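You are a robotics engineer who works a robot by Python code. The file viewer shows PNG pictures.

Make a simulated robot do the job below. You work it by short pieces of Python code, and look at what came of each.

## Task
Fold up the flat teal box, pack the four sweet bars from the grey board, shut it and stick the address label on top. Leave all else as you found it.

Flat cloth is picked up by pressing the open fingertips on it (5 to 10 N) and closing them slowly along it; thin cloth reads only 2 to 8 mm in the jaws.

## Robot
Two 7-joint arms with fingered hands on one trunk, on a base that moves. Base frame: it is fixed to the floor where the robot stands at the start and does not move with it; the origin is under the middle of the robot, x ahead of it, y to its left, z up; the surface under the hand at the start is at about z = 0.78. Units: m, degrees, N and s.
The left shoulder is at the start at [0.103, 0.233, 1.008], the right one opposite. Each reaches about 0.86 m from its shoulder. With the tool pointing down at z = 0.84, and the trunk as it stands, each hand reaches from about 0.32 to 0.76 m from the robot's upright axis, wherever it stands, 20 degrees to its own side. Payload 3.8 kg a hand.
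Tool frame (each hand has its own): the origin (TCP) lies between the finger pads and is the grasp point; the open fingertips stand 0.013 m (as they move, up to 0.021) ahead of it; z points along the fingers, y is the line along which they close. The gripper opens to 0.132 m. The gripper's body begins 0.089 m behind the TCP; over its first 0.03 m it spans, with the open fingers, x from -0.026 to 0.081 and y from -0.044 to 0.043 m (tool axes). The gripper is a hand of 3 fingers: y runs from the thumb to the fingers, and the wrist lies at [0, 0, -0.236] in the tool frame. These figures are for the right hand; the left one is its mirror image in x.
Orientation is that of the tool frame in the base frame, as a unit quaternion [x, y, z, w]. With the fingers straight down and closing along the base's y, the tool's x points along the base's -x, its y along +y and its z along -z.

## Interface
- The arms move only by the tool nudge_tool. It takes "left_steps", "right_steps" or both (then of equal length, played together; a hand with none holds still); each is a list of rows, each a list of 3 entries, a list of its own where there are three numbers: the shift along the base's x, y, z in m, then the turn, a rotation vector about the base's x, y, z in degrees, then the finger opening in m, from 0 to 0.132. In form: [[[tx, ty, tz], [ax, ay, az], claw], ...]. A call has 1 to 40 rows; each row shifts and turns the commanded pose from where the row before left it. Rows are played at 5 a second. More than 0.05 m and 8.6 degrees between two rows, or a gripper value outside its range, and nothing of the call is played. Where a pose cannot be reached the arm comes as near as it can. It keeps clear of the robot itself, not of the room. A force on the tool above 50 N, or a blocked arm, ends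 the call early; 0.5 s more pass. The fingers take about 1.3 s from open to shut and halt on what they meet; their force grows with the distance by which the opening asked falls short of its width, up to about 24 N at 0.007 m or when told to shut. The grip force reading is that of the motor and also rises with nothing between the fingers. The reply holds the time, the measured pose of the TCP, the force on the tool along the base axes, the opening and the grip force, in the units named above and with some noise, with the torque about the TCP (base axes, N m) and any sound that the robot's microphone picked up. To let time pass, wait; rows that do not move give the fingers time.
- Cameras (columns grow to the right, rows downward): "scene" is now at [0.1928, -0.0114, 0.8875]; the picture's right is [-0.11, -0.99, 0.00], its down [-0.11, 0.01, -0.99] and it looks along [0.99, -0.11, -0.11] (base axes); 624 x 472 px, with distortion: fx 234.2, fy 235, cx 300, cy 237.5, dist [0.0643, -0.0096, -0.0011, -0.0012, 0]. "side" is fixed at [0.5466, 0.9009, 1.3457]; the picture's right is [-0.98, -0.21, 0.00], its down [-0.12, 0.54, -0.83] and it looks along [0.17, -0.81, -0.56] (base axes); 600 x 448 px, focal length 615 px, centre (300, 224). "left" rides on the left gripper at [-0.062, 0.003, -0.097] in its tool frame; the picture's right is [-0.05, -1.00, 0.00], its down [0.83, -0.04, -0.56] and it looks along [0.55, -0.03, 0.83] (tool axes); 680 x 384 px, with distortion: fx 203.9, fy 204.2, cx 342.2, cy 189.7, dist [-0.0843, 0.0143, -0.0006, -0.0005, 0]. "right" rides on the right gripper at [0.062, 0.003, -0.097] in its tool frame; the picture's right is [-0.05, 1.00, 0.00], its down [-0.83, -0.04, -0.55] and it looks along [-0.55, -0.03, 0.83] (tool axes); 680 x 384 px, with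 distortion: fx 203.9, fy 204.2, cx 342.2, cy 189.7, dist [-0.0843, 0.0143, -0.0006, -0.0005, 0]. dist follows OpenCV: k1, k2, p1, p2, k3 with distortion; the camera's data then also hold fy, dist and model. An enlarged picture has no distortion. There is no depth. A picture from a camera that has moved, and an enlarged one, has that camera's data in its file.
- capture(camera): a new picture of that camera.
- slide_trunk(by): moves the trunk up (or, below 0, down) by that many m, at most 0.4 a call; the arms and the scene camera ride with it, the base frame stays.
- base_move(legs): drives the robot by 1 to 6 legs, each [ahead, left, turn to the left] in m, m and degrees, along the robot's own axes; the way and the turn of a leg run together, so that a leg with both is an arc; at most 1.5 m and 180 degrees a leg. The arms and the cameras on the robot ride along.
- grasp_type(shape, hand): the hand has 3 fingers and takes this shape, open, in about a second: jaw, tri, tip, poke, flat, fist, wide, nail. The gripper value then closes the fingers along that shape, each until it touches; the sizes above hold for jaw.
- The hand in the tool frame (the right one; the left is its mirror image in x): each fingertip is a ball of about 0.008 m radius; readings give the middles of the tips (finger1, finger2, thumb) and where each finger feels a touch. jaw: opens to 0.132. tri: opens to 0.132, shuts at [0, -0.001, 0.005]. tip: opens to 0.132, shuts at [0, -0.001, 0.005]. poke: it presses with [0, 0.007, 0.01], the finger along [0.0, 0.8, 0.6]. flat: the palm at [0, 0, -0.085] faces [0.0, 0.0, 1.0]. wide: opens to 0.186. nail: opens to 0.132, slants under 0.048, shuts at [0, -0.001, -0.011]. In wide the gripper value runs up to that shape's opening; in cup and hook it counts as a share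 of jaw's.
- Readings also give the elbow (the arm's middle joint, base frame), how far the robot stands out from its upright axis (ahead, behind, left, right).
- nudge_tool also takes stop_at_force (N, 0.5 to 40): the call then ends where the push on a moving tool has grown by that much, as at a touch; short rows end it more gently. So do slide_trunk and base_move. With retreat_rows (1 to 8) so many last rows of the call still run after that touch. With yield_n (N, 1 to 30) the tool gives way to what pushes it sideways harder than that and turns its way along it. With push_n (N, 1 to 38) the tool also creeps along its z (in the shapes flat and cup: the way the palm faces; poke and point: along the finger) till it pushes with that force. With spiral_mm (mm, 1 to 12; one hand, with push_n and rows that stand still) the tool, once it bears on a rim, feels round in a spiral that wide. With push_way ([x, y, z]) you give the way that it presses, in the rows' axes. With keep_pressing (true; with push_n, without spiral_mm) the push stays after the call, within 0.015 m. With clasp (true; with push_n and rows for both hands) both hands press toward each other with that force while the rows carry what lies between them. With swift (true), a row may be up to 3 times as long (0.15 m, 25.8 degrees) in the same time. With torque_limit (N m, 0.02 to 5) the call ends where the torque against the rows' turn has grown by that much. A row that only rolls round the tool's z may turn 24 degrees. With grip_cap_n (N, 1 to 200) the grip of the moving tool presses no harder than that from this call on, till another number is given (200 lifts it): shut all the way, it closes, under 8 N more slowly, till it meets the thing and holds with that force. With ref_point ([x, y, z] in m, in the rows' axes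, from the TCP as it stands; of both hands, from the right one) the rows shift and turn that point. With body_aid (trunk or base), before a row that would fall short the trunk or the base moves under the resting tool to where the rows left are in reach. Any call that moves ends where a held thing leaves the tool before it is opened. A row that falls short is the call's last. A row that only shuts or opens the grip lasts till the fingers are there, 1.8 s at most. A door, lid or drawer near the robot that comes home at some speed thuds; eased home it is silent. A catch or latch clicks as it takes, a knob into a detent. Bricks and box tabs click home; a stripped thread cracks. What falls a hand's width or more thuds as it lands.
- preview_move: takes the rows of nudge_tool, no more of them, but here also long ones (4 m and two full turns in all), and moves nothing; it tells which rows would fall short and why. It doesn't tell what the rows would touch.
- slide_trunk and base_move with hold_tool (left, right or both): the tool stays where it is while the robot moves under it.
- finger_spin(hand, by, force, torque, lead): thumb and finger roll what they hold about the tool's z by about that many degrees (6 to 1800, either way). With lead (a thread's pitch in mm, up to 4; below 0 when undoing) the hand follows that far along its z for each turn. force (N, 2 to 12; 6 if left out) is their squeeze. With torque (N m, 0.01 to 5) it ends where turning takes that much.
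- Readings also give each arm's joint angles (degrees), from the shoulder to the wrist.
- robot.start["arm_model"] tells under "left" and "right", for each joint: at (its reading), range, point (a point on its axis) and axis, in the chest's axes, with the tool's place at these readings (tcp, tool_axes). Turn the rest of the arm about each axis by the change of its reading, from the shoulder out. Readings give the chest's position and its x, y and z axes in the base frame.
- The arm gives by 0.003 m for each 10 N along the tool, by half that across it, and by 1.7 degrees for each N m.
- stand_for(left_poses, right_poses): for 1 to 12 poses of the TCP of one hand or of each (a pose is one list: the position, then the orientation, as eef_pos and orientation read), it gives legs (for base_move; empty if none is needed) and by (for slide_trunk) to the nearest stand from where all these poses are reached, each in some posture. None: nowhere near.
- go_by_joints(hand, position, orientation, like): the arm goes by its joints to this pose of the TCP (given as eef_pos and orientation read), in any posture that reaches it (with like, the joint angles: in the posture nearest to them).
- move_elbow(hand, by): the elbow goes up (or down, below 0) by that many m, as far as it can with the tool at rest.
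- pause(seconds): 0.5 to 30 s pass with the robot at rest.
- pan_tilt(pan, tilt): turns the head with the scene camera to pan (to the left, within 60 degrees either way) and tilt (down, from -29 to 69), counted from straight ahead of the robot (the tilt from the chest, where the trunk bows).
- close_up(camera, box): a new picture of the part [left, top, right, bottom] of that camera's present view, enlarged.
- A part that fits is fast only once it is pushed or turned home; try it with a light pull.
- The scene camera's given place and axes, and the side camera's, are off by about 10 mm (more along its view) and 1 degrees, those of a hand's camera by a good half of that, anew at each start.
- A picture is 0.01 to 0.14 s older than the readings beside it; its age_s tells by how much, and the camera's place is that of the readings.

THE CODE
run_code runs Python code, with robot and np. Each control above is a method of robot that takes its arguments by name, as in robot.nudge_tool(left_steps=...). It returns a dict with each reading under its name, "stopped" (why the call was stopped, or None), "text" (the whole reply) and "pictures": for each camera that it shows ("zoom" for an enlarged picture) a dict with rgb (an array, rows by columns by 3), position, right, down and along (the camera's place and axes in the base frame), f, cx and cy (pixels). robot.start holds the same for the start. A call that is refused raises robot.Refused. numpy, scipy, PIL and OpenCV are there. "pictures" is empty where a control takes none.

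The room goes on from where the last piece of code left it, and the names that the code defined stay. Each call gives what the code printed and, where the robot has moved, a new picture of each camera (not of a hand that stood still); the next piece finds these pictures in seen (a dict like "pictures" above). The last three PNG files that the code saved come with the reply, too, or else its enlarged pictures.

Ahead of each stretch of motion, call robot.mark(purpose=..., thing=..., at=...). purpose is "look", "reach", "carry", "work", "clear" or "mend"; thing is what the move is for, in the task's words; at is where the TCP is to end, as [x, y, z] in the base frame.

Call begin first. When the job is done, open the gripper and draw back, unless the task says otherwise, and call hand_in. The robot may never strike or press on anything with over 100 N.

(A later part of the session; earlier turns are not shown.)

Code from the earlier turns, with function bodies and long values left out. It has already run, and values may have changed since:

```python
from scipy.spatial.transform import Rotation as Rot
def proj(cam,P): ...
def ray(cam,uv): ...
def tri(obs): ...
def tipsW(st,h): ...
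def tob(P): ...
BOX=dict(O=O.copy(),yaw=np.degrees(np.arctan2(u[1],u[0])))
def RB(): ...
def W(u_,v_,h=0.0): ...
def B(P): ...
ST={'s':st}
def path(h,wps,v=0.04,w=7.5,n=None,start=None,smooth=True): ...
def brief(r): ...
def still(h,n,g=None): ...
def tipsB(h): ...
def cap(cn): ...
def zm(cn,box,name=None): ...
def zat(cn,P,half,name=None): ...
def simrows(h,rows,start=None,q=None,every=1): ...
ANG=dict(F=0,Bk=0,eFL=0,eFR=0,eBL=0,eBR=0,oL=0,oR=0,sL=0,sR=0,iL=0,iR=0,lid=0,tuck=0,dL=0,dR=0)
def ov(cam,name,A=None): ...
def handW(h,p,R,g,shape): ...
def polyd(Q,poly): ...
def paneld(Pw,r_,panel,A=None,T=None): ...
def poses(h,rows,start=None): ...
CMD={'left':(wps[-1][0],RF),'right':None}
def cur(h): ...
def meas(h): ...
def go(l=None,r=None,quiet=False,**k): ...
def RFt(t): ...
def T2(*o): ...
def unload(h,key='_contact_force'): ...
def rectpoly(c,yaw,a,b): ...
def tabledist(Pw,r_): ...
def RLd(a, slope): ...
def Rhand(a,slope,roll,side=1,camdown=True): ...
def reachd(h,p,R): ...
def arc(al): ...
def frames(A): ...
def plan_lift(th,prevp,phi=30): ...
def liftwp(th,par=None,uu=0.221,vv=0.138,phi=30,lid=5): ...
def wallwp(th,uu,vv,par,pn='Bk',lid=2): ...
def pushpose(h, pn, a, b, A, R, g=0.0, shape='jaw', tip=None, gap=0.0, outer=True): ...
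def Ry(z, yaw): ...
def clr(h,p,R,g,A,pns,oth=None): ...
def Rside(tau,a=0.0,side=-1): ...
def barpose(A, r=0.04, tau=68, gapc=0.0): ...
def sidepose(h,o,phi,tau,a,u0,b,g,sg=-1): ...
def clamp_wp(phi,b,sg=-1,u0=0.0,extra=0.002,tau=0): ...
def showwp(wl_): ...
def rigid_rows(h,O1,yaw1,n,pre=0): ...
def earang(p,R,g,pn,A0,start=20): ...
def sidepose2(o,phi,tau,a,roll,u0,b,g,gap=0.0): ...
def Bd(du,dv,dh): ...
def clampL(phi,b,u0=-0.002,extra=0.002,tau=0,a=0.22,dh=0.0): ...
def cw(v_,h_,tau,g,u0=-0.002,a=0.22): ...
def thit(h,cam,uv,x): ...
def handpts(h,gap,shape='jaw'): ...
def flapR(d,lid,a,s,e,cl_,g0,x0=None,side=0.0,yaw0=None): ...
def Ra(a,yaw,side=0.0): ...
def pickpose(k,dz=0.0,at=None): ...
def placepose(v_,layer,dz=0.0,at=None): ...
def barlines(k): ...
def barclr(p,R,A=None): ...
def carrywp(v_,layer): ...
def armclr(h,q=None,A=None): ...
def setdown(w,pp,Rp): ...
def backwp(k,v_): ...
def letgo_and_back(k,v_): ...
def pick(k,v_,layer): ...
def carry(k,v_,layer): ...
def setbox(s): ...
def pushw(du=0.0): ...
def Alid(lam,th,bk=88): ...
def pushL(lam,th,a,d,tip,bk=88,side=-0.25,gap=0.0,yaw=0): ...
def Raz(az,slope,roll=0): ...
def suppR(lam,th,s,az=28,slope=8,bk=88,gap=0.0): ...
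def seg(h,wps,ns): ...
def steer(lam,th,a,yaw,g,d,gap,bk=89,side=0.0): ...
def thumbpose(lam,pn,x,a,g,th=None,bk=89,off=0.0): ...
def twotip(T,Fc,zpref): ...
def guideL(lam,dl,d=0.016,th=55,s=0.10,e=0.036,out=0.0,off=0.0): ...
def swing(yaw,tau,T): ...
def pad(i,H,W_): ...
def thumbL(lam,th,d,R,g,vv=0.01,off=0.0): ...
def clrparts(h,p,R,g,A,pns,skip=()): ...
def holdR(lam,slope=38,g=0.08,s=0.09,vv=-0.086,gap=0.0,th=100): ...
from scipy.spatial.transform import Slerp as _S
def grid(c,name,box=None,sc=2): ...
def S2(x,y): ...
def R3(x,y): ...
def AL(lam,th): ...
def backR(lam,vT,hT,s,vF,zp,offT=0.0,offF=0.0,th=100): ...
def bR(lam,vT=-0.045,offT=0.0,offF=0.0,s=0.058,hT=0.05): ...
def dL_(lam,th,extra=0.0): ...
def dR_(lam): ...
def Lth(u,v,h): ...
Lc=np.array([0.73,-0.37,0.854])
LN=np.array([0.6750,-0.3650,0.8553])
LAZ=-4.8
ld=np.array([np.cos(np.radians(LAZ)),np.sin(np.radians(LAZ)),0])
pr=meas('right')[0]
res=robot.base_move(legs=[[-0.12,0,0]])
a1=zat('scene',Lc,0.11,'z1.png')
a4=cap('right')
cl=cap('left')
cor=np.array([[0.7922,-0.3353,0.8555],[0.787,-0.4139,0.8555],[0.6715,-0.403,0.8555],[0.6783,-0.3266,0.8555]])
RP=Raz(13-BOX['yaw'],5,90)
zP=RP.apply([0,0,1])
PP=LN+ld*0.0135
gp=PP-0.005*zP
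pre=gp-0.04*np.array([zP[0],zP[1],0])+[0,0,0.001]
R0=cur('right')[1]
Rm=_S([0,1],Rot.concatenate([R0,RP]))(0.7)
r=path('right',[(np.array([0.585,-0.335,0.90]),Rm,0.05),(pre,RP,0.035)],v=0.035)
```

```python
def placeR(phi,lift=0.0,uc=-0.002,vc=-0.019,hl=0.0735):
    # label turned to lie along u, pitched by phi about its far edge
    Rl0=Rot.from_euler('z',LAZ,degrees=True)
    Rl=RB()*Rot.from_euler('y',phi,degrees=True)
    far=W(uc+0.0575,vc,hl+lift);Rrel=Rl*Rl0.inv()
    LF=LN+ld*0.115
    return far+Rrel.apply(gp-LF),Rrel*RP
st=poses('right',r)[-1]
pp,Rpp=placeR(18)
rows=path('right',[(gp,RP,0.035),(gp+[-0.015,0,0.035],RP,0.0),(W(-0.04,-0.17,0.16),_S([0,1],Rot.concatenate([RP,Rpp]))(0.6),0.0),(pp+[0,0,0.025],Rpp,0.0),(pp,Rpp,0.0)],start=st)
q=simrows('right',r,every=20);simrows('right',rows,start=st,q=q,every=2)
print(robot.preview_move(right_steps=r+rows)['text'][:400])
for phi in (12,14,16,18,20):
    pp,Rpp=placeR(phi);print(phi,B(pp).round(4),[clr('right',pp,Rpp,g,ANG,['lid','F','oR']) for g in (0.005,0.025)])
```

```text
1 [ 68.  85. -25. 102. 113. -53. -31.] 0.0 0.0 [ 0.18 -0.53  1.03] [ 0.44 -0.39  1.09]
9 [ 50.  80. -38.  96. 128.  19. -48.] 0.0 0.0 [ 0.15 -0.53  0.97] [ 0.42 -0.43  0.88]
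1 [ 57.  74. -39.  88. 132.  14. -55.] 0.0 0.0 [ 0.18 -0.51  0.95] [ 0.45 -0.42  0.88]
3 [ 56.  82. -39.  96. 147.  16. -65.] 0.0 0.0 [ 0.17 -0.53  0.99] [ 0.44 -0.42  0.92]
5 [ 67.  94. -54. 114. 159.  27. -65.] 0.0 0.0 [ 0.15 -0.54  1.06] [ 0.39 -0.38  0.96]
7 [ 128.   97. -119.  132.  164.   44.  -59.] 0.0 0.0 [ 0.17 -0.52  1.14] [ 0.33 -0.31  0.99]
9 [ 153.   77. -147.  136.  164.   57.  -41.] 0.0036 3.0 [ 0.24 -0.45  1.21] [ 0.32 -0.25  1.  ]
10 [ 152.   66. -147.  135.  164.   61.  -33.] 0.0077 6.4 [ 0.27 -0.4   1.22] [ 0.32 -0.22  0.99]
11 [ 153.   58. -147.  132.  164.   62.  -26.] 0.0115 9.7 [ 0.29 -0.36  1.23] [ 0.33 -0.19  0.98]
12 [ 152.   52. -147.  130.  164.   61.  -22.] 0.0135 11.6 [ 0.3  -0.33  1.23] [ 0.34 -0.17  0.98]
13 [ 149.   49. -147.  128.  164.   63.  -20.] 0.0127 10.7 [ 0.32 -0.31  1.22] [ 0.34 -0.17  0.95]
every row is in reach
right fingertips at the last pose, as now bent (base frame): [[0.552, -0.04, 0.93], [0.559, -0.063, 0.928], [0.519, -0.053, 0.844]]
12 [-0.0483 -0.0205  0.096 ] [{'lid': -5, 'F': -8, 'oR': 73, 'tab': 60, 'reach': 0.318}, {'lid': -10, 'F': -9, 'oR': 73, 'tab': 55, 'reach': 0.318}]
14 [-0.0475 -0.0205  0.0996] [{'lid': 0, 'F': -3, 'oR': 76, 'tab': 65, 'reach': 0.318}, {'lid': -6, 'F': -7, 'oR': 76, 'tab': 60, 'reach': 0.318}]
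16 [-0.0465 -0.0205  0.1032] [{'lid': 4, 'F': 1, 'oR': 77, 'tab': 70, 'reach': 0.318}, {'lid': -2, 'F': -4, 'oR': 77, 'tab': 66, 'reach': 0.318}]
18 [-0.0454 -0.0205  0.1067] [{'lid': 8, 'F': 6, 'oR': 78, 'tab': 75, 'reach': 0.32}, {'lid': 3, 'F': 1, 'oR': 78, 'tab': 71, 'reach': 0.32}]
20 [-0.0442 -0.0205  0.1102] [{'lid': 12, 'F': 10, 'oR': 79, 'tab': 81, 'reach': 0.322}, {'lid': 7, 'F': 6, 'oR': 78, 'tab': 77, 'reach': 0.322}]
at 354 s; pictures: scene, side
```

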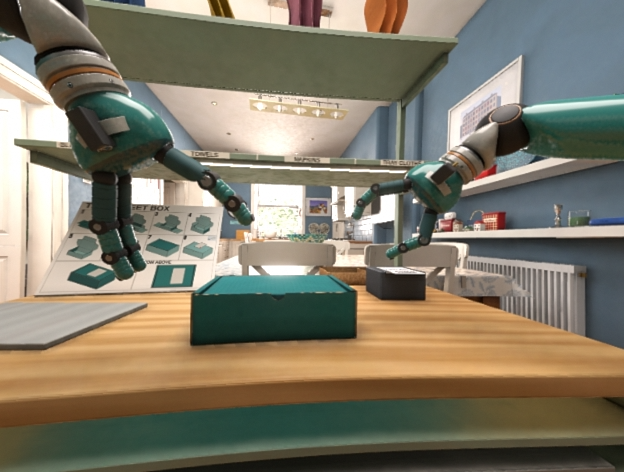

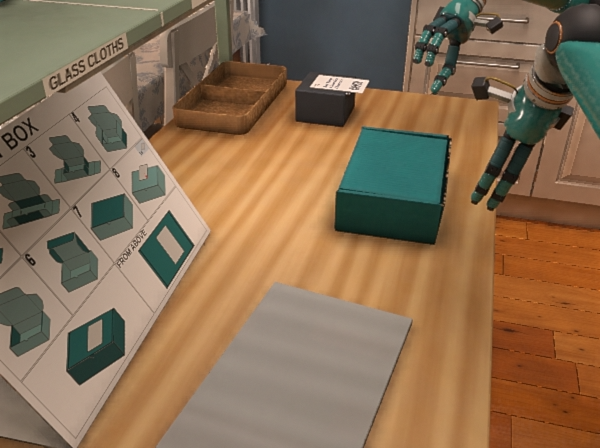

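```python
RP=Raz(8-BOX['yaw'],5,90);zP=RP.apply([0,0,1]);gp=PP-0.005*zP;pre=gp-0.04*np.array([zP[0],zP[1],0])+[0,0,0.001]
r=path('right',[(np.array([0.585,-0.335,0.895]),Raz(15,24,90),0.05),(pre,RP,0.035)],v=0.035)
for p,R,g in poses('right',r): print(p.round(3),clr('right',p,R,g,ANG,['oR','lid']))
q=simrows('right',r,every=1)
st=poses('right',r)[-1];pp,Rpp=placeR(19)
rows=path('right',[(gp,RP,0.035),(gp+[-0.015,0,0.035],RP,0.0),(W(-0.04,-0.17,0.16),_S([0,1],Rot.concatenate([RP,Rpp]))(0.6),0.0),(pp+[0,0,0.025],Rpp,0.0),(pp,Rpp,0.0)],start=st)
simrows('right',rows,start=st,q=q,every=2);
```

```text
[ 0.545 -0.228  0.947] {'oR': 98, 'lid': 109, 'tab': 122, 'reach': 0.432}
[ 0.548 -0.247  0.941] {'oR': 109, 'lid': 120, 'tab': 117, 'reach': 0.416}
[ 0.552 -0.265  0.935] {'oR': 121, 'lid': 132, 'tab': 110, 'reach': 0.401}
[ 0.558 -0.283  0.926] {'oR': 132, 'lid': 143, 'tab': 103, 'reach': 0.39}
[ 0.565 -0.299  0.918] {'oR': 143, 'lid': 152, 'tab': 94, 'reach': 0.381}
[ 0.573 -0.316  0.908] {'oR': 152, 'lid': 163, 'tab': 85, 'reach': 0.375}
[ 0.582 -0.331  0.898] {'oR': 150, 'lid': 161, 'tab': 75, 'reach': 0.372}
[ 0.596 -0.346  0.886] {'oR': 146, 'lid': 158, 'tab': 60, 'reach': 0.381}
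[ 0.618 -0.359  0.872] {'oR': 145, 'lid': 157, 'tab': 41, 'reach': 0.407}
[ 0.644 -0.372  0.857] {'oR': 149, 'lid': 161, 'tab': 20, 'reach': 0.441}
1 [ 69.  84. -25. 103. 110. -54. -26.] 0.0 0.0 [ 0.19 -0.53  1.03] [ 0.44 -0.38  1.09]
2 [ 64.  90. -25. 107. 108. -45. -21.] 0.0 0.0 [ 0.16 -0.54  1.04] [ 0.42 -0.39  1.08]
3 [ 60.  94. -26. 110. 103. -35. -13.] 0.0 0.0 [ 0.15 -0.54  1.06] [ 0.41 -0.4   1.07]
4 [ 56.  97. -28. 113.  93. -27.  -1.] 0.0 0.0 [ 0.13 -0.55  1.07] [ 0.39 -0.4   1.05]
5 [ 54.  98. -29. 115.  75. -22.  20.] 0.0 0.0 [ 0.13 -0.55  1.07] [ 0.38 -0.4   1.03]
6 [ 51.  97. -29. 116.  52. -23.  44.] 0.0 0.0 [ 0.13 -0.55  1.06] [ 0.38 -0.39  1.01]
7 [ 50.  95. -29. 117.  34. -27.  62.] 0.0 0.0 [ 0.13 -0.55  1.05] [ 0.37 -0.39  1.  ]
8 [ 47.  91. -29. 114.  13. -26.  78.] 0.0 0.0 [ 0.13 -0.55  1.03] [ 0.38 -0.39  0.96]
9 [ 45.  84. -30. 108.  -9. -25.  92.] 0.0 0.0 [ 0.14 -0.54  0.99] [ 0.39 -0.4   0.92]
10 [ 46.  76. -31. 100. -32. -23. 107.] 0.0 0.0 [ 0.15 -0.53  0.94] [ 0.41 -0.41  0.88]
1 [ 53.  70. -32.  91. -27. -19.  99.] 0.0 0.0 [ 0.18 -0.51  0.93] [ 0.45 -0.4   0.88]
3 [ 52.  77. -31.  99. -16. -23.  94.] 0.0 0.0 [ 0.16 -0.53  0.96] [ 0.43 -0.4   0.92]
5 [ 50.  85. -29. 116.  -2. -34.  88.] 0.0 0.0 [ 0.14 -0.54  1.  ] [ 0.38 -0.36  0.96]
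7 [ 53.  83. -28. 133.   9. -52.  80.] 0.0 0.0 [ 0.16 -0.54  1.  ] [ 0.33 -0.29  0.99]
9 [ 63.  68. -31. 137.  14. -71.  70.] 0.0 0.0 [ 0.21 -0.49  0.94] [ 0.31 -0.22  1.01]
11 [ 74.  48. -39. 132.  10. -87.  65.] 0.0 0.0 [ 0.28 -0.4   0.9 ] [ 0.32 -0.13  1.02]
13 [ 73.  43. -44. 128.   6. -86.  67.] 0.0 0.0 [ 0.28 -0.37  0.88] [ 0.32 -0.1   0.99]
at 354 s; pictures: none, as the robot has not moved
```

```python
r=path('right',[(np.array([0.585,-0.335,0.895]),Raz(11,26,90),0.05),(pre,RP,0.035)],v=0.035)
robot.mark(purpose='reach',thing='address label',at=list(map(float,gp)))
res=go(None,r)
print(res['right_eef_pos'],res['right_elbow'],res['right_fingertips'],pre)
a4=cap('right');print(proj(a4,cor).round(1))
a5=zat('right',PP,0.07,'z1.png');print(proj(a5,cor).round(1))
a2=zat('side',PP,0.09,'z2.png');a1=zat('scene',PP,0.09,'z3.png')
```

```text
left B [-0.1503  0.1111  0.1486] z [ 0.21 -0.44 -0.87] y [ 0.19  0.89 -0.41] F [-0.1, 0.4, 0.1] gap 0.1294 gf 0.0 q [100.  70. -46. 120. -85.  76. -26.]
right B [ 0.0703 -0.3365  0.0732] z [ 0.98  0.17 -0.09] y [0.09 0.02 1.  ] F [-0.4, -0.3, 0.0] gap 0.0358 gf 0.0 q [ 38.  60.  -8. 100.   4. -18.  55.]
t 356.3 stopped None ["right joints allow a turn about the tool's z of: [300.0, -320.0]"]
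[0.6429, -0.3724, 0.8562] [0.1262, -0.5015, 0.864] [[0.0118, 0.0251, 0.0049], [-0.0121, 0.0253, 0.0054], [-0.0005, -0.0265, 0.0033]] [ 0.6441 -0.3724  0.8567]
[[353.3 107.8]
 [353.8 170.7]
 [346.9 208.6]
 [345.  106. ]]
[[362.7   6.1]
 [364.2 245.8]
 [338.2 388.1]
 [331.   -1. ]]
at 356 s; pictures: scene, right, side, z1.png, z2.png, z3.png
```

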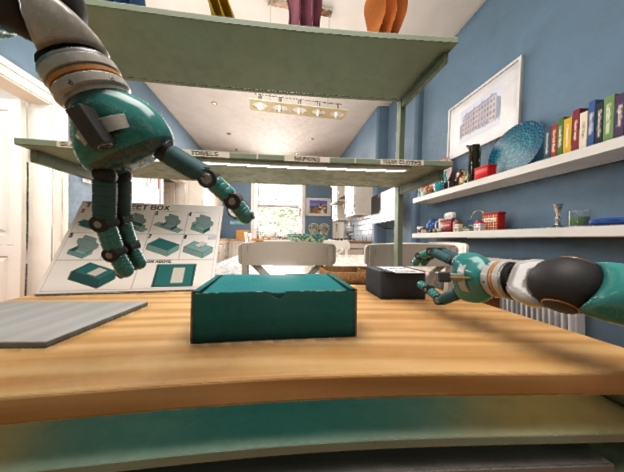

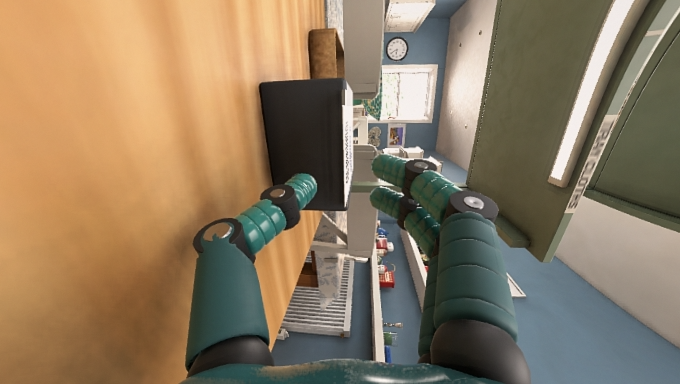

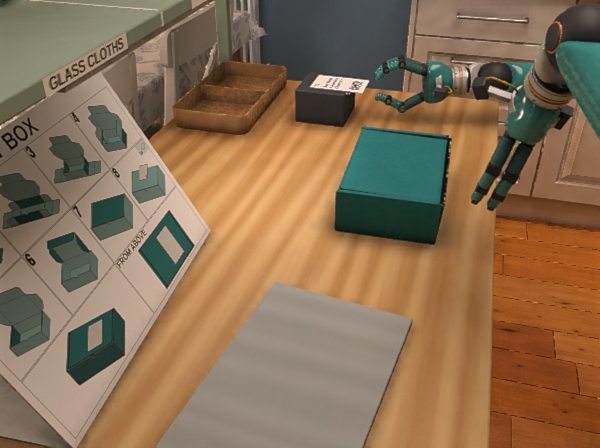

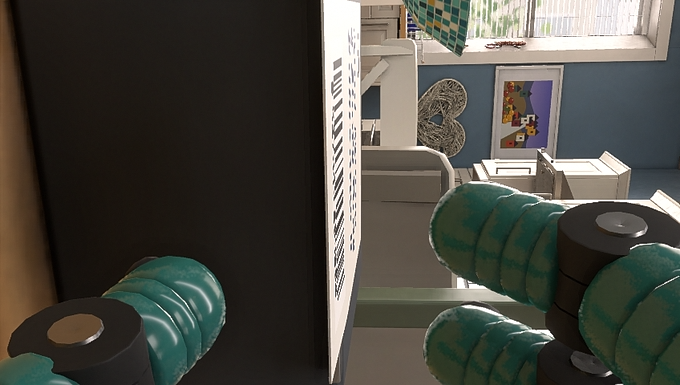

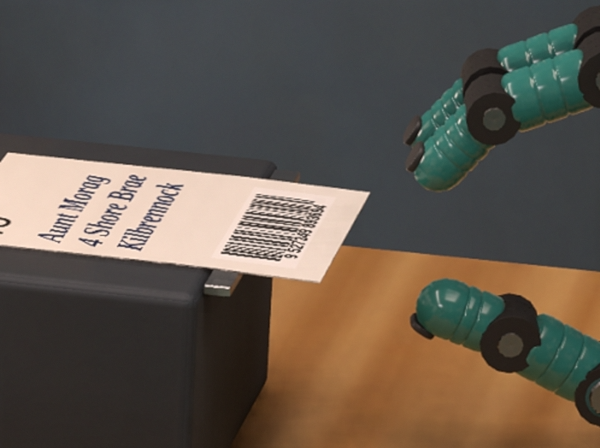

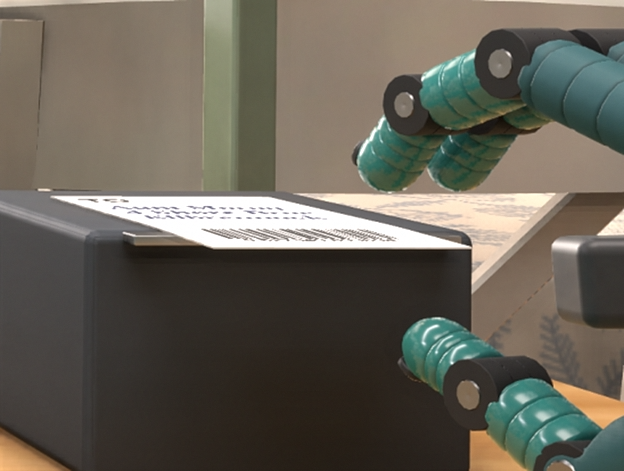

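```python
tw=tipsW(ST['s'],'right');print(np.round(tw,4))
print('side pred tips',proj(a2,tw).round(1),'label',proj(a2,cor).round(1))
print('scene pred tips',proj(a1,tw).round(1),'label',proj(a1,cor).round(1))
print('right pred tips',proj(a5,tw).round(1))
print('thumb tri',tri([(a2,(444,306)),(a1,(434,349))]),'f0',tri([(a2,(441,165)),(a1,(389,161))]))
print('NL',tri([(a2,(321,283)),(a1,(213,248))]),'NR',tri([(a2,(370,191)),(a1,(473,247))]),'plate',tri([(a2,(230,290)),(a1,(136,241))]))
a6=zm('right',[280,70,420,230],'z1.png');print(proj(a6,cor).round(1))
```

```text
[[ 0.6482 -0.3596  0.8807]
 [ 0.6522 -0.3832  0.881 ]
 [ 0.6439 -0.3729  0.8295]]
side pred tips [[440.3 165.8]
 [435.4 136.5]
 [447.2 315.4]] label [[-58.7 239.8]
 [  7.  150.3]
 [372.9 190.6]
 [319.1 280.9]]
scene pred tips [[388.3 166.3]
 [458.5 163.6]
 [442.2 359.8]] label [[ 48.9 197.1]
 [274.3 197.6]
 [475.7 246.6]
 [211.6 245.7]]
right pred tips [[479.3 231.6]
 [471.3 351.2]
 [166.5 315.4]]
thumb tri (array([ 0.6451, -0.3715,  0.8326]), [0.0003994796533708047, 0.00039947965337067126]) f0 (array([ 0.648 , -0.3594,  0.8817]), [0.0005684133028696642, 0.0005684133028694928])
NL (array([ 0.6778, -0.3267,  0.8549]), [3.215787520888095e-05, 3.2157875209209e-05]) NR (array([ 0.6725, -0.4029,  0.8553]), [5.330781623610085e-05, 5.330781623629239e-05]) plate (array([ 0.7033, -0.3178,  0.8537]), [0.00032665197728734617, 0.0003266519772872652])
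[[346.7  96.7]
 [347.6 245.3]
 [331.5 333.5]
 [327.   92.3]]
at 356 s; pictures: z1.png
```

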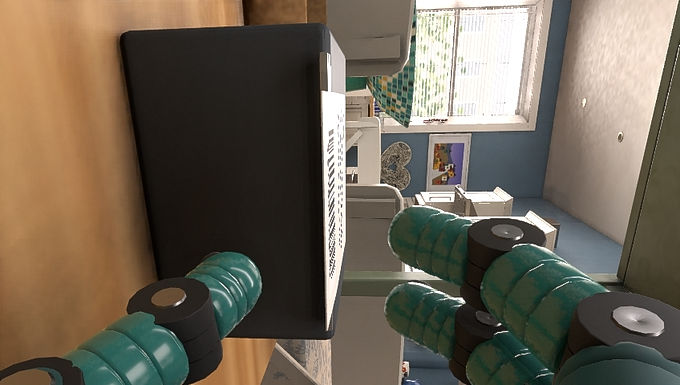

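```python
pm=meas('right')[0];pc,Rc,gc=cur('right')
tgt=pc+(np.array([gp[0]-0.0005,gp[1],0.8548])-pm)
r=path('right',[(tgt,Rc,0.016)],n=3)+still('right',1,0.016)+still('right',1,0.0)
robot.mark(purpose='reach',thing='address label',at=list(map(float,tgt)))
res=go(None,r,grip_cap_n=14)
print(res['right_eef_pos'],res['right_fingertips'],res['right_touch'] if 'right_touch' in res else None)
a2=zat('side',PP+[0.03,0,0],0.1,'z2.png');a6=zm('right',[260,70,440,260],'z1.png')
```

```text
left B [-0.1502  0.1111  0.1483] z [ 0.21 -0.44 -0.87] y [ 0.19  0.89 -0.41] F [0.1, -0.3, 0.6] gap 0.1294 gf 0.0 q [ 99.  70. -46. 120. -85.  76. -26.]
right B [ 0.1099 -0.3294  0.0711] z [ 0.98  0.17 -0.09] y [0.09 0.02 1.  ] F [3.1, 0.2, 1.3] gap 0.0 gf 14.1 q [ 46.  59. -14.  91.   5. -16.  53.]
t 358.6 stopped None ['left_mean force: [-0.24, -0.14, 0.09]', 'right_mean force: [0.25, -0.15, 0.34]', 'right_touch: [[0.0116, 0.0029, 0.0059], [-0.0114, 0.0018, 0.0051], [-0.0003, 0.0011, 0.0024]]', "right joints allow a turn about the tool's z of: [300.0, -340.0]"]
[0.6827, -0.3664, 0.8541] [[0.0121, 0.0083, 0.0052], [-0.0127, 0.0075, 0.0052], [0.0001, -0.0065, 0.0049]] [[0.0116, 0.0029, 0.0059], [-0.0114, 0.0018, 0.0051], [-0.0003, 0.0011, 0.0024]]
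at 359 s; pictures: scene, right, side, z2.png, z1.png
```

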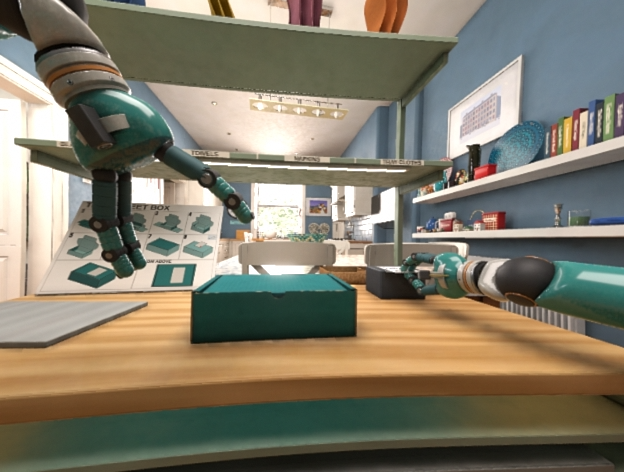

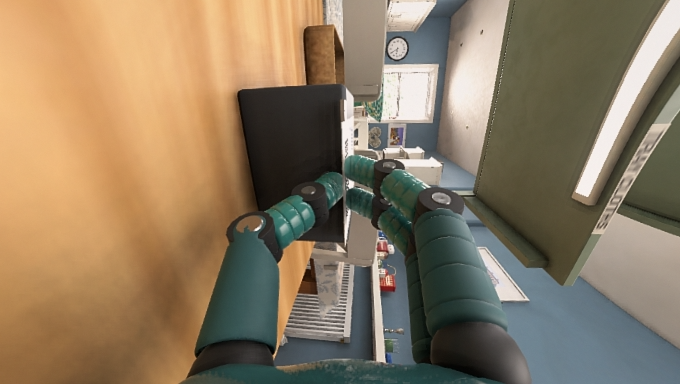

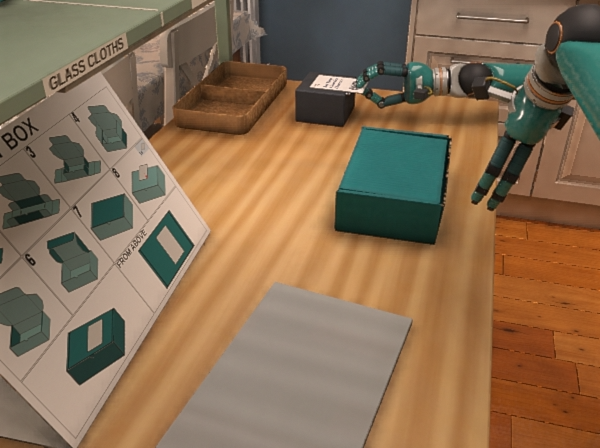

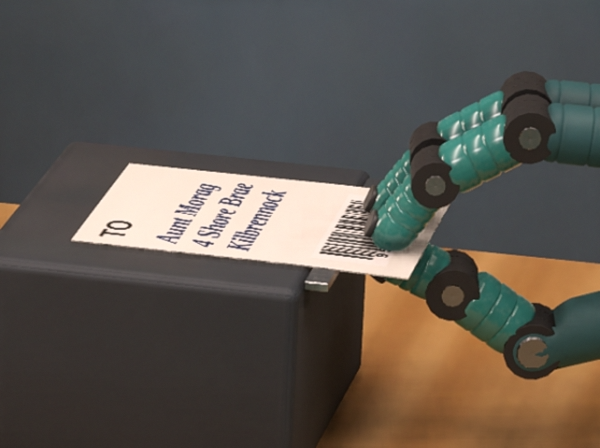

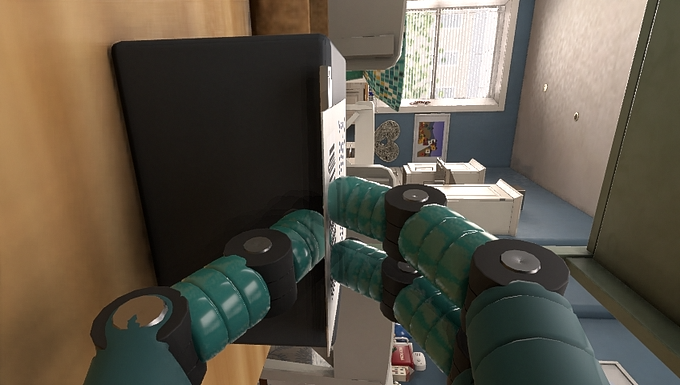

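```python
pc,Rc,gc=cur('right')
t1=pc-ld*0.012+[0,0,0.006];t2=pc-ld*0.035+[0,0,0.035]
r=seg('right',[(t1,Rc,0.0),(t2,Rc,0.0)],[2,3])
robot.mark(purpose='carry',thing='address label',at=list(map(float,placeR(19)[0])))
res=go(None,r,stop_at_force=12)
print(res['right_eef_pos'],res['right_fingertips'])
P_=np.array(res['right_eef_pos'])+[0.05,0,0]
a2=zat('side',P_,0.12,'z2.png');a1=zat('scene',P_,0.12,'z3.png');a6=zm('right',[260,70,440,260],'z1.png')
```

```text
left B [-0.1507  0.1107  0.1495] z [ 0.21 -0.44 -0.87] y [ 0.19  0.89 -0.41] F [-0.7, 0.1, -0.7] gap 0.1294 gf 0.0 q [ 99.  70. -46. 120. -85.  76. -26.]
right B [ 0.0751 -0.3264  0.1068] z [ 0.98  0.17 -0.09] y [0.09 0.02 1.  ] F [-0.5, 0.2, -1.4] gap 0.0 gf 14.3 q [ 41.  64.  -9. 102.   8. -23.  55.]
t 361.0 stopped None ['right_touch: [[0.0117, 0.0016, 0.0035], [-0.0121, 0.0011, 0.0039], [-0.0002, 0.0015, 0.0031]]', "right joints allow a turn about the tool's z of: [300.0, -320.0]"]
[0.6479, -0.3625, 0.8898] [[0.0118, 0.0072, 0.003], [-0.0126, 0.007, 0.0055], [-0.0004, -0.0058, 0.0021]]
at 361 s; pictures: scene, right, side, z2.png, z3.png, z1.png
```

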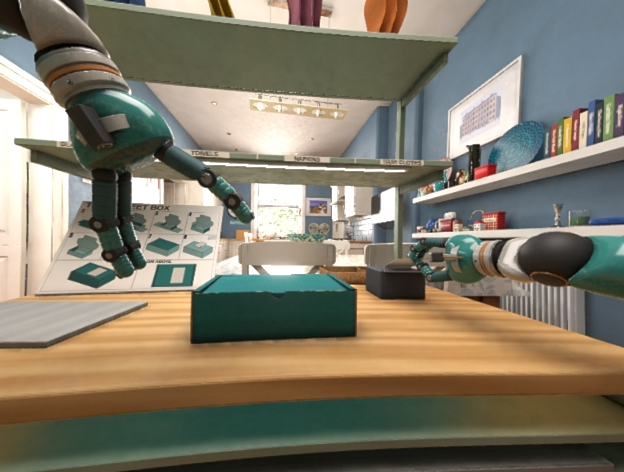

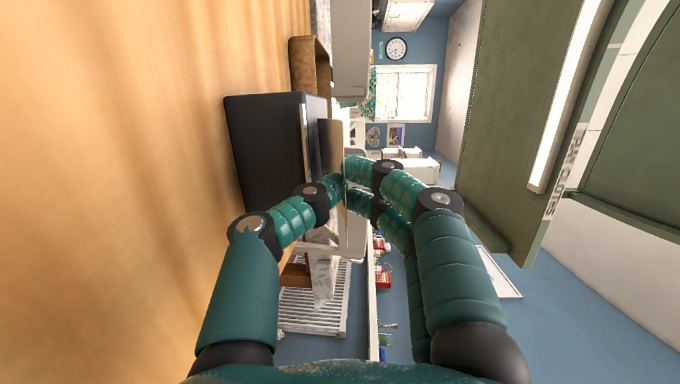

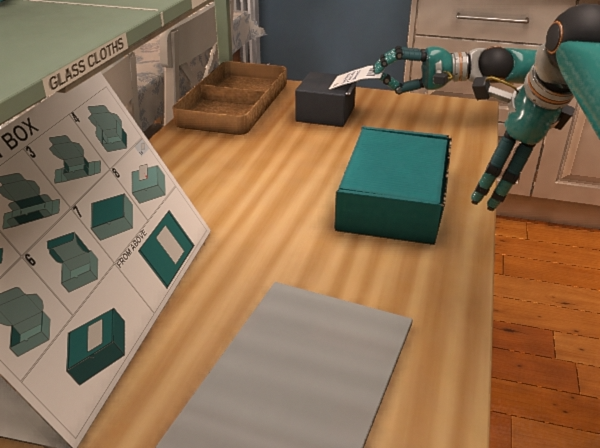

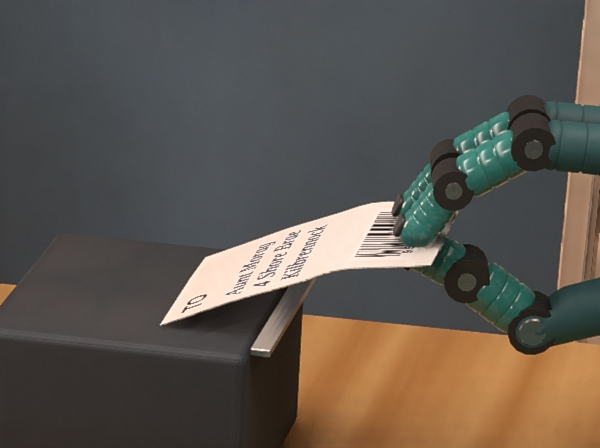

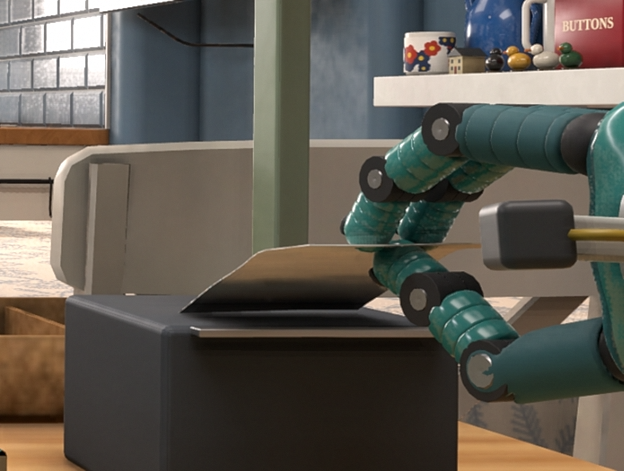

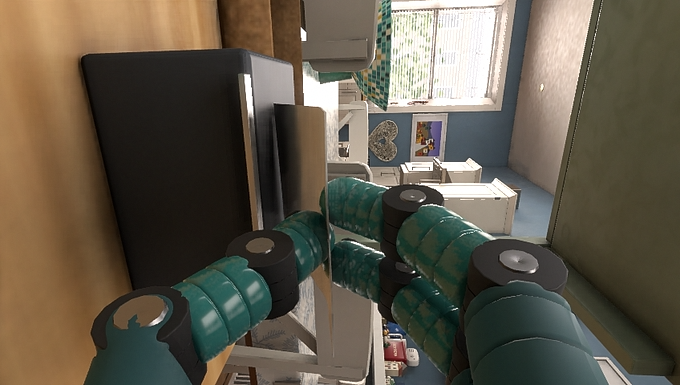

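```python
RW=Ra(0.3,45,-0.3);print(RB().inv().apply(RW.apply(np.eye(3))).round(2))
pp,Rpp=placeR(12);hov=np.array([pp[0]+0.008,pp[1],0.945])
pc,Rc,gc=cur('right')
wr=[(pc+[-0.02,0.02,0.05],Rc,0.0),(np.array([0.57,-0.2,0.955]),_S([0,1],Rot.concatenate([Rc,Rpp]))(0.6),0.0),(hov,Rpp,0.0)]
wl=[(W(-0.03,0.10,0.15),_S([0,1],Rot.concatenate([cur('left')[1],RW]))(0.5),0.04),(W(0.035,0.06,0.125),RW,0.0)]
r=path('right',wr,v=0.03);l=path('left',wl,n=len(r)-2)+still('left',2,0.0)
for (p,R,g),(p2,R2,g2) in zip(poses('left',l),poses('right',r)): print(B(p).round(3),B(p2).round(3),clr('left',p,R,g,ANG,['lid'],oth=handW('right',p2,R2,g2,'jaw')[:2]))
simrows('right',r,every=3);simrows('left',l,every=3)
print(robot.preview_move(left_steps=l,right_steps=r)['text'][:100])
```

```text
[[-0.71 -0.71 -0.  ]
 [-0.64  0.64 -0.42]
 [ 0.3  -0.3  -0.91]]
[-0.127  0.111  0.15 ] [ 0.067 -0.32   0.138] {'lid': 73, 'tab': 110, 'oth': 309, 'reach': 0.381}
[-0.104  0.11   0.15 ] [ 0.057 -0.309  0.157] {'lid': 65, 'tab': 113, 'oth': 295, 'reach': 0.401}
[-0.083  0.108  0.15 ] [ 0.045 -0.292  0.162] {'lid': 58, 'tab': 116, 'oth': 282, 'reach': 0.419}
[-0.064  0.106  0.15 ] [ 0.033 -0.269  0.166] {'lid': 53, 'tab': 120, 'oth': 265, 'reach': 0.437}
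[-0.045  0.103  0.15 ] [ 0.021 -0.242  0.169] {'lid': 52, 'tab': 123, 'oth': 246, 'reach': 0.453}
[-0.029  0.1    0.15 ] [ 0.009 -0.213  0.171] {'lid': 53, 'tab': 127, 'oth': 227, 'reach': 0.468}
[-0.014  0.095  0.148] [-0.001 -0.183  0.172] {'lid': 53, 'tab': 127, 'oth': 209, 'reach': 0.481}
[0.    0.088 0.145] [-0.01  -0.156  0.172] {'lid': 51, 'tab': 125, 'oth': 192, 'reach': 0.495}
[0.013 0.08  0.139] [-0.017 -0.13   0.171] {'lid': 47, 'tab': 122, 'oth': 162, 'reach': 0.507}
[0.025 0.07  0.132] [-0.024 -0.103  0.17 ] {'lid': 42, 'tab': 117, 'oth': 135, 'reach': 0.519}
[0.035 0.06  0.125] [-0.031 -0.075  0.168] {'lid': 36, 'tab': 112, 'oth': 113, 'reach': 0.531}
[0.035 0.06  0.125] [-0.036 -0.048  0.166] {'lid': 36, 'tab': 112, 'oth': 93, 'reach': 0.531}
[0.035 0.06  0.125] [-0.04  -0.02   0.162] {'lid': 36, 'tab': 112, 'oth': 70, 'reach': 0.531}
1 [ 41.  66.  -7. 107.  11. -27.  54.] 0.0 0.0 [ 0.14 -0.51  0.9 ] [ 0.41 -0.39  0.94]
4 [ 43.  67.  -7. 119.  15. -41.  54.] 0.0 0.0 [ 0.14 -0.51  0.9 ] [ 0.38 -0.34  0.98]
7 [ 52.  59. -14. 130.  13. -61.  53.] 0.0 0.0 [ 0.19 -0.48  0.88] [ 0.35 -0.26  1.  ]
10 [ 62.  47. -23. 133.   7. -77.  52.] 0.0 0.0 [ 0.23 -0.42  0.85] [ 0.33 -0.18  1.01]
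13 [ 70.  34. -33. 130.  -1. -88.  52.] 0.0 0.0 [ 0.27 -0.34  0.84] [ 0.32 -0.1   1.01]
1 [100.  68. -47. 116. -86.  77. -24.] 0.0 0.0 [0.29 0.44 1.05] [0.41 0.18 1.14]
4 [103.  61. -49. 102. -90.  80. -18.] 0.0 0.0 [0.31 0.41 1.05] [0.46 0.17 1.14]
7 [106.  54. -51.  90. -94.  82.  -9.] 0.0 0.0 [0.33 0.38 1.05] [0.51 0.15 1.14]
10 [ 109.   46.  -53.   79. -100.   82.    3.] 0.0 0.0 [0.35 0.33 1.04] [0.54 0.11 1.13]
13 [ 110.   43.  -54.   75. -101.   82.    7.] 0.0 0.0 [0.36 0.31 1.04] [0.55 0.1  1.12]
every row is in reach
left fingertips at the last pose, as now bent (base frame): [[0.583, 0.08, 0.8
at 361 s; pictures: scene, side
```

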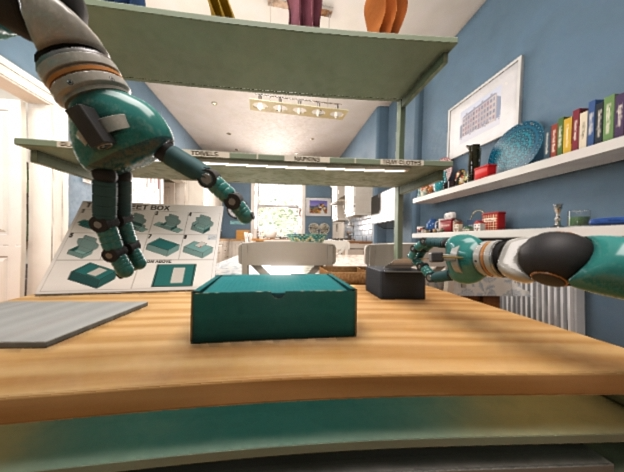

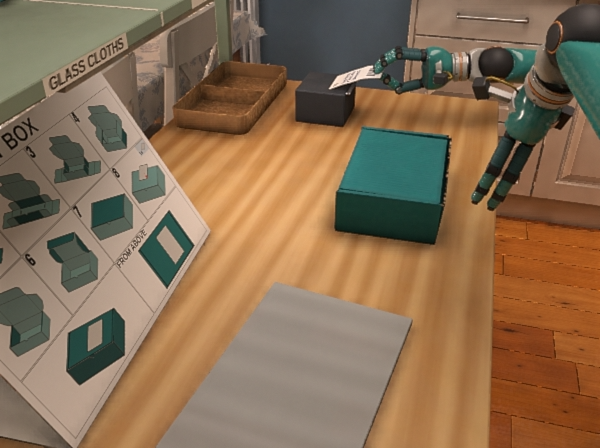

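```python
robot.mark(purpose='carry',thing='address label',at=list(map(float,hov)))
res=go(l,r)
print(res['right_eef_pos'],res['right_elbow'],res['right_fingertips'])
P_=W(0.0,-0.019,0.12)
a2=zat('side',P_,0.12,'z2.png');a1=zat('scene',P_,0.13,'z3.png');a6=zm('right',[180,40,440,280],'z1.png')
```

```text
left B [0.0352 0.06   0.1267] z [ 0.3  -0.3  -0.91] y [-0.64  0.64 -0.42] F [-0.2, -0.3, -0.1] gap 0.0 gf 23.9 q [111.  44. -58.  74. -98.  79.   7.]
right B [-0.0417 -0.0204  0.1612] z [ 0.93  0.22 -0.29] y [0.29 0.02 0.96] F [-0.8, 0.6, 0.3] gap 0.0 gf 13.9 q [ 72.  39. -37. 130.   1. -87.  58.]
t 364.2 stopped None ['right_touch: [[0.0117, 0.0006, 0.0036], [-0.0118, 0.0017, 0.0032], [0.0007, 0.0013, 0.0043]]', "left joints allow a turn about the tool's z of: [180.0, -190.0]", "right joints allow a turn about the tool's z of: [150.0, -330.0]"]
[0.5391, -0.0536, 0.9442] [0.2772, -0.3584, 0.8626] [[0.0118, 0.0072, 0.003], [-0.0128, 0.0066, 0.0037], [-0.0004, -0.0058, 0.0021]]
at 364 s; pictures: scene, right, left, side, z2.png, z3.png, z1.png
```

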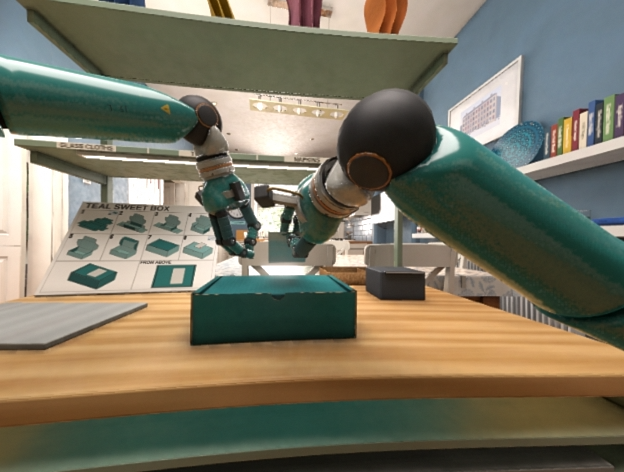

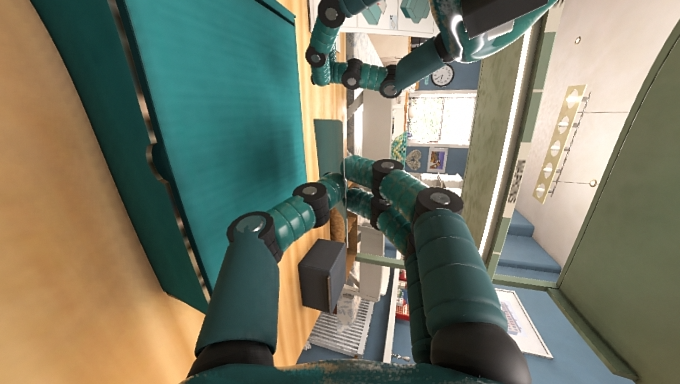

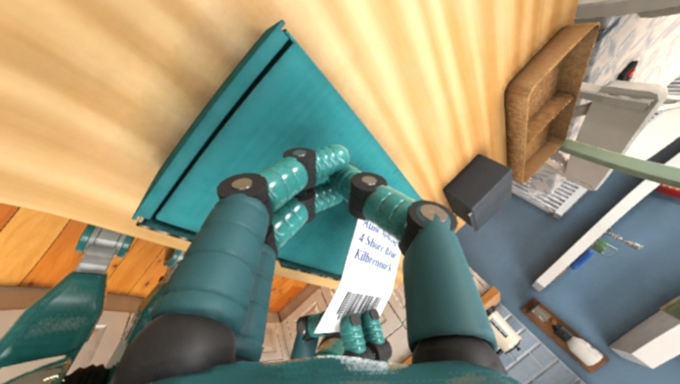

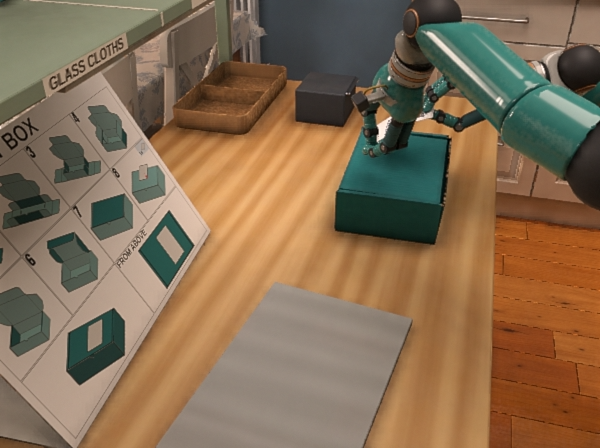

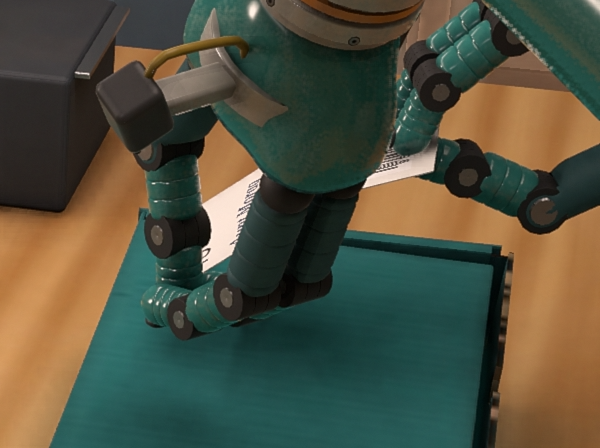

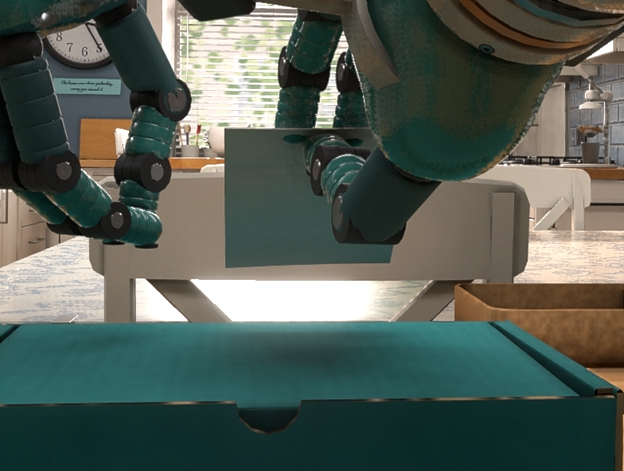

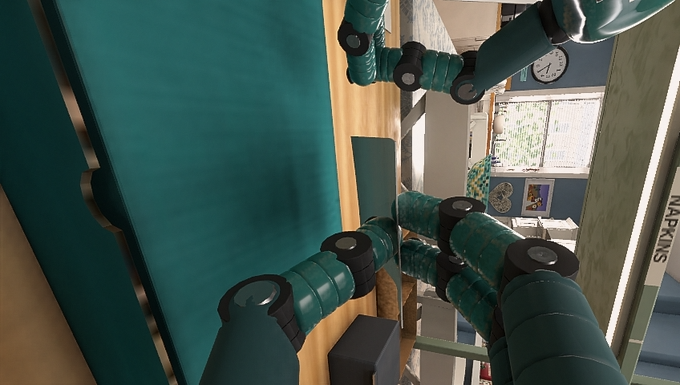

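```python
cl=cap('left')
FL=tri([(a1,(226,268)),(a6,(351,136))]);NL=tri([(a1,(224,128)),(a2,(433,173)),(cl,(313,333))])
print('FL',B(FL[0]),FL[1],'NL',B(NL[0]),NL[1])
print('tips',tipsB('right').round(4))
d=ray(a1,(391,262));o=np.array(a1['position']);t=(FL[0][0]-o[0])/d[0];print('FR',B(o+t*d))
ov(a6,'z1.png');ov(cl,'z2.png');ov(a1,'z3.png')
```

```text
FL [0.0392 0.0176 0.1034] [0.0008591309592744701, 0.0008591309592744737] NL [-0.0485  0.018   0.1633] [0.000718109362213795, 0.0006660005567700102, 0.0013782943978730327]
tips [[-0.0394 -0.0081  0.1677]
 [-0.0335 -0.0319  0.1659]
 [-0.0413 -0.0205  0.155 ]]
FR [ 0.0411 -0.0584  0.106 ]
at 364 s; pictures: z1.png, z2.png, z3.png
```

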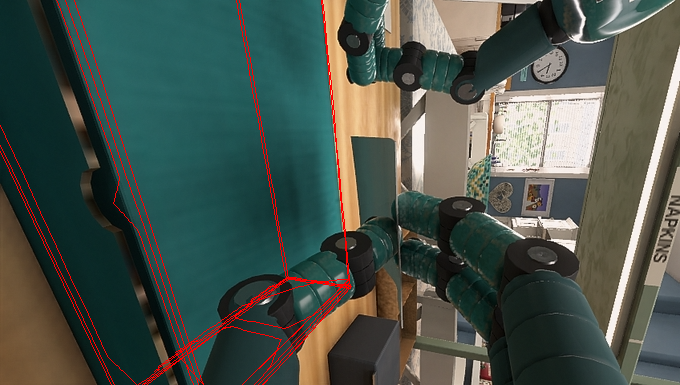

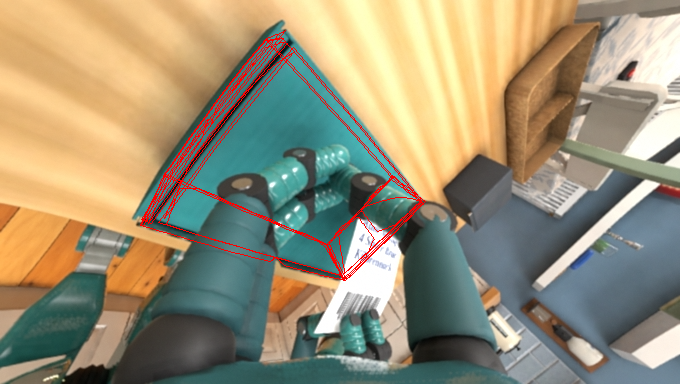

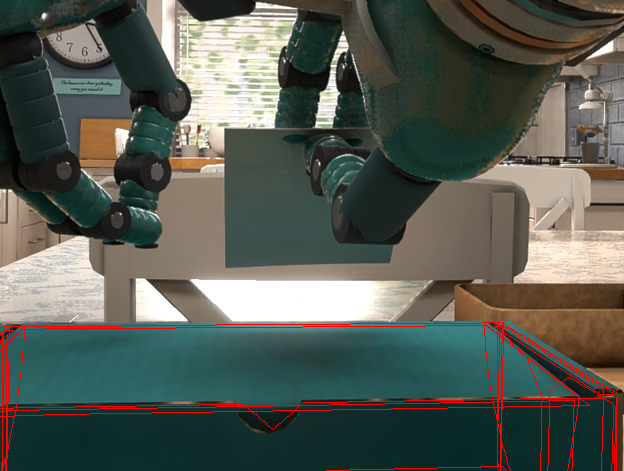

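```python
ANG.update(AL(91.7,88))
pc,Rc,gc=cur('right');off=pc-meas('right')[0]
p14,R14=placeR(14);p19,R19=placeR(19,hl=0.074)
touch=W(-0.0295,-0.0195,0.133)
wr=[(touch,R14,0.0),(W(-0.040,-0.0195,0.119),placeR(17)[1],0.0),(p19+RB().apply([0,0.001,-0.001]),R19,0.0)]
r=seg('right',wr,[3,2,2])
print(B(p19),clr('right',p19,R19,0.0,ANG,['lid','F']),clr('right',p19,R19,0.02,ANG,['lid','F']))
pL0,w_=pushpose('left','lid',0.153+0.0775-0.036,-0.019,ANG,RW,g=0.0)
tp=(pL0+RW.apply([0,0.003,0.005]));print(B(pL0),w_,B(tp))
def Lp(u,v,dh=0.0):
    b=B(pL0)-B(tp);return W(u+b[0],v+b[1],B(pL0)[2]+dh+(u-B(tp)[0])*np.tan(np.radians(1.7)))
l=still('left',2)+path('left',[(Lp(0.036,-0.019,0.022),RW,0.0)],n=5)
for (p,R,g),(p2,R2,g2) in zip(poses('left',l),poses('right',r)): print(B(p).round(3),B(p2).round(3),clr('left',p,R,g,ANG,['lid'],oth=handW('right',p2,R2,g2,'jaw')[:2]))
robot.mark(purpose='carry',thing='address label',at=list(map(float,p19)))
res=go(l,r)
P_=W(0.0,-0.019,0.09)
a2=zat('side',P_,0.12,'z2.png');a1=zat('scene',P_,0.13,'z3.png');a6=zm('right',[180,40,440,280],'z1.png')
```

```text
[-0.0449 -0.0201  0.109 ] {'lid': 13, 'F': 10, 'tab': 80, 'reach': 0.325} {'lid': 8, 'F': 6, 'tab': 76, 'reach': 0.325}
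[ 0.0304 -0.0311  0.0887] f-d(0.194,-0.019) [ 0.03   -0.0307  0.0829]
[0.035 0.06  0.125] [-0.037 -0.02   0.152] {'lid': 36, 'tab': 112, 'oth': 72, 'reach': 0.53}
[0.035 0.06  0.125] [-0.033 -0.02   0.143] {'lid': 36, 'tab': 112, 'oth': 69, 'reach': 0.53}
[0.035 0.044 0.122] [-0.03  -0.02   0.133] {'lid': 33, 'tab': 109, 'oth': 52, 'reach': 0.534}
[0.036 0.028 0.119] [-0.035 -0.02   0.126] {'lid': 31, 'tab': 106, 'oth': 42, 'reach': 0.538}
[0.036 0.012 0.117] [-0.04  -0.019  0.119] {'lid': 28, 'tab': 104, 'oth': 34, 'reach': 0.543}
[ 0.036 -0.004  0.114] [-0.042 -0.019  0.114] {'lid': 25, 'tab': 101, 'oth': 24, 'reach': 0.548}
[ 0.036 -0.019  0.111] [-0.045 -0.019  0.108] {'lid': 22, 'tab': 98, 'oth': 18, 'reach': 0.554}
right off target by [-1.4  0.6 -2.6]
left B [ 0.0357 -0.0209  0.1115] z [ 0.3  -0.3  -0.91] y [-0.64  0.64 -0.42] F [-0.4, 1.0, 0.1] gap 0.0 gf 24.4 q [ 115.   32.  -61.   66. -102.   77.   11.]
right B [-0.0463 -0.0186  0.1054] z [ 0.89  0.22 -0.4 ] y [0.41 0.02 0.91] F [0.1, -0.1, -0.1] gap 0.0 gf 13.6 q [ 68.  37. -38. 128.   3. -86.  59.]
t 366.1 stopped None ['right_touch: [[0.0119, 0.0, 0.0038], [-0.0121, 0.0008, 0.0049], [-0.0001, 0.0011, 0.004]]', "left joints allow a turn about the tool's z of: [180.0, -160.0]", "right joints allow a turn about the tool's z of: [140.0, -330.0]"]
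at 366 s; pictures: scene, right, left, side, z2.png, z3.png, z1.png
```

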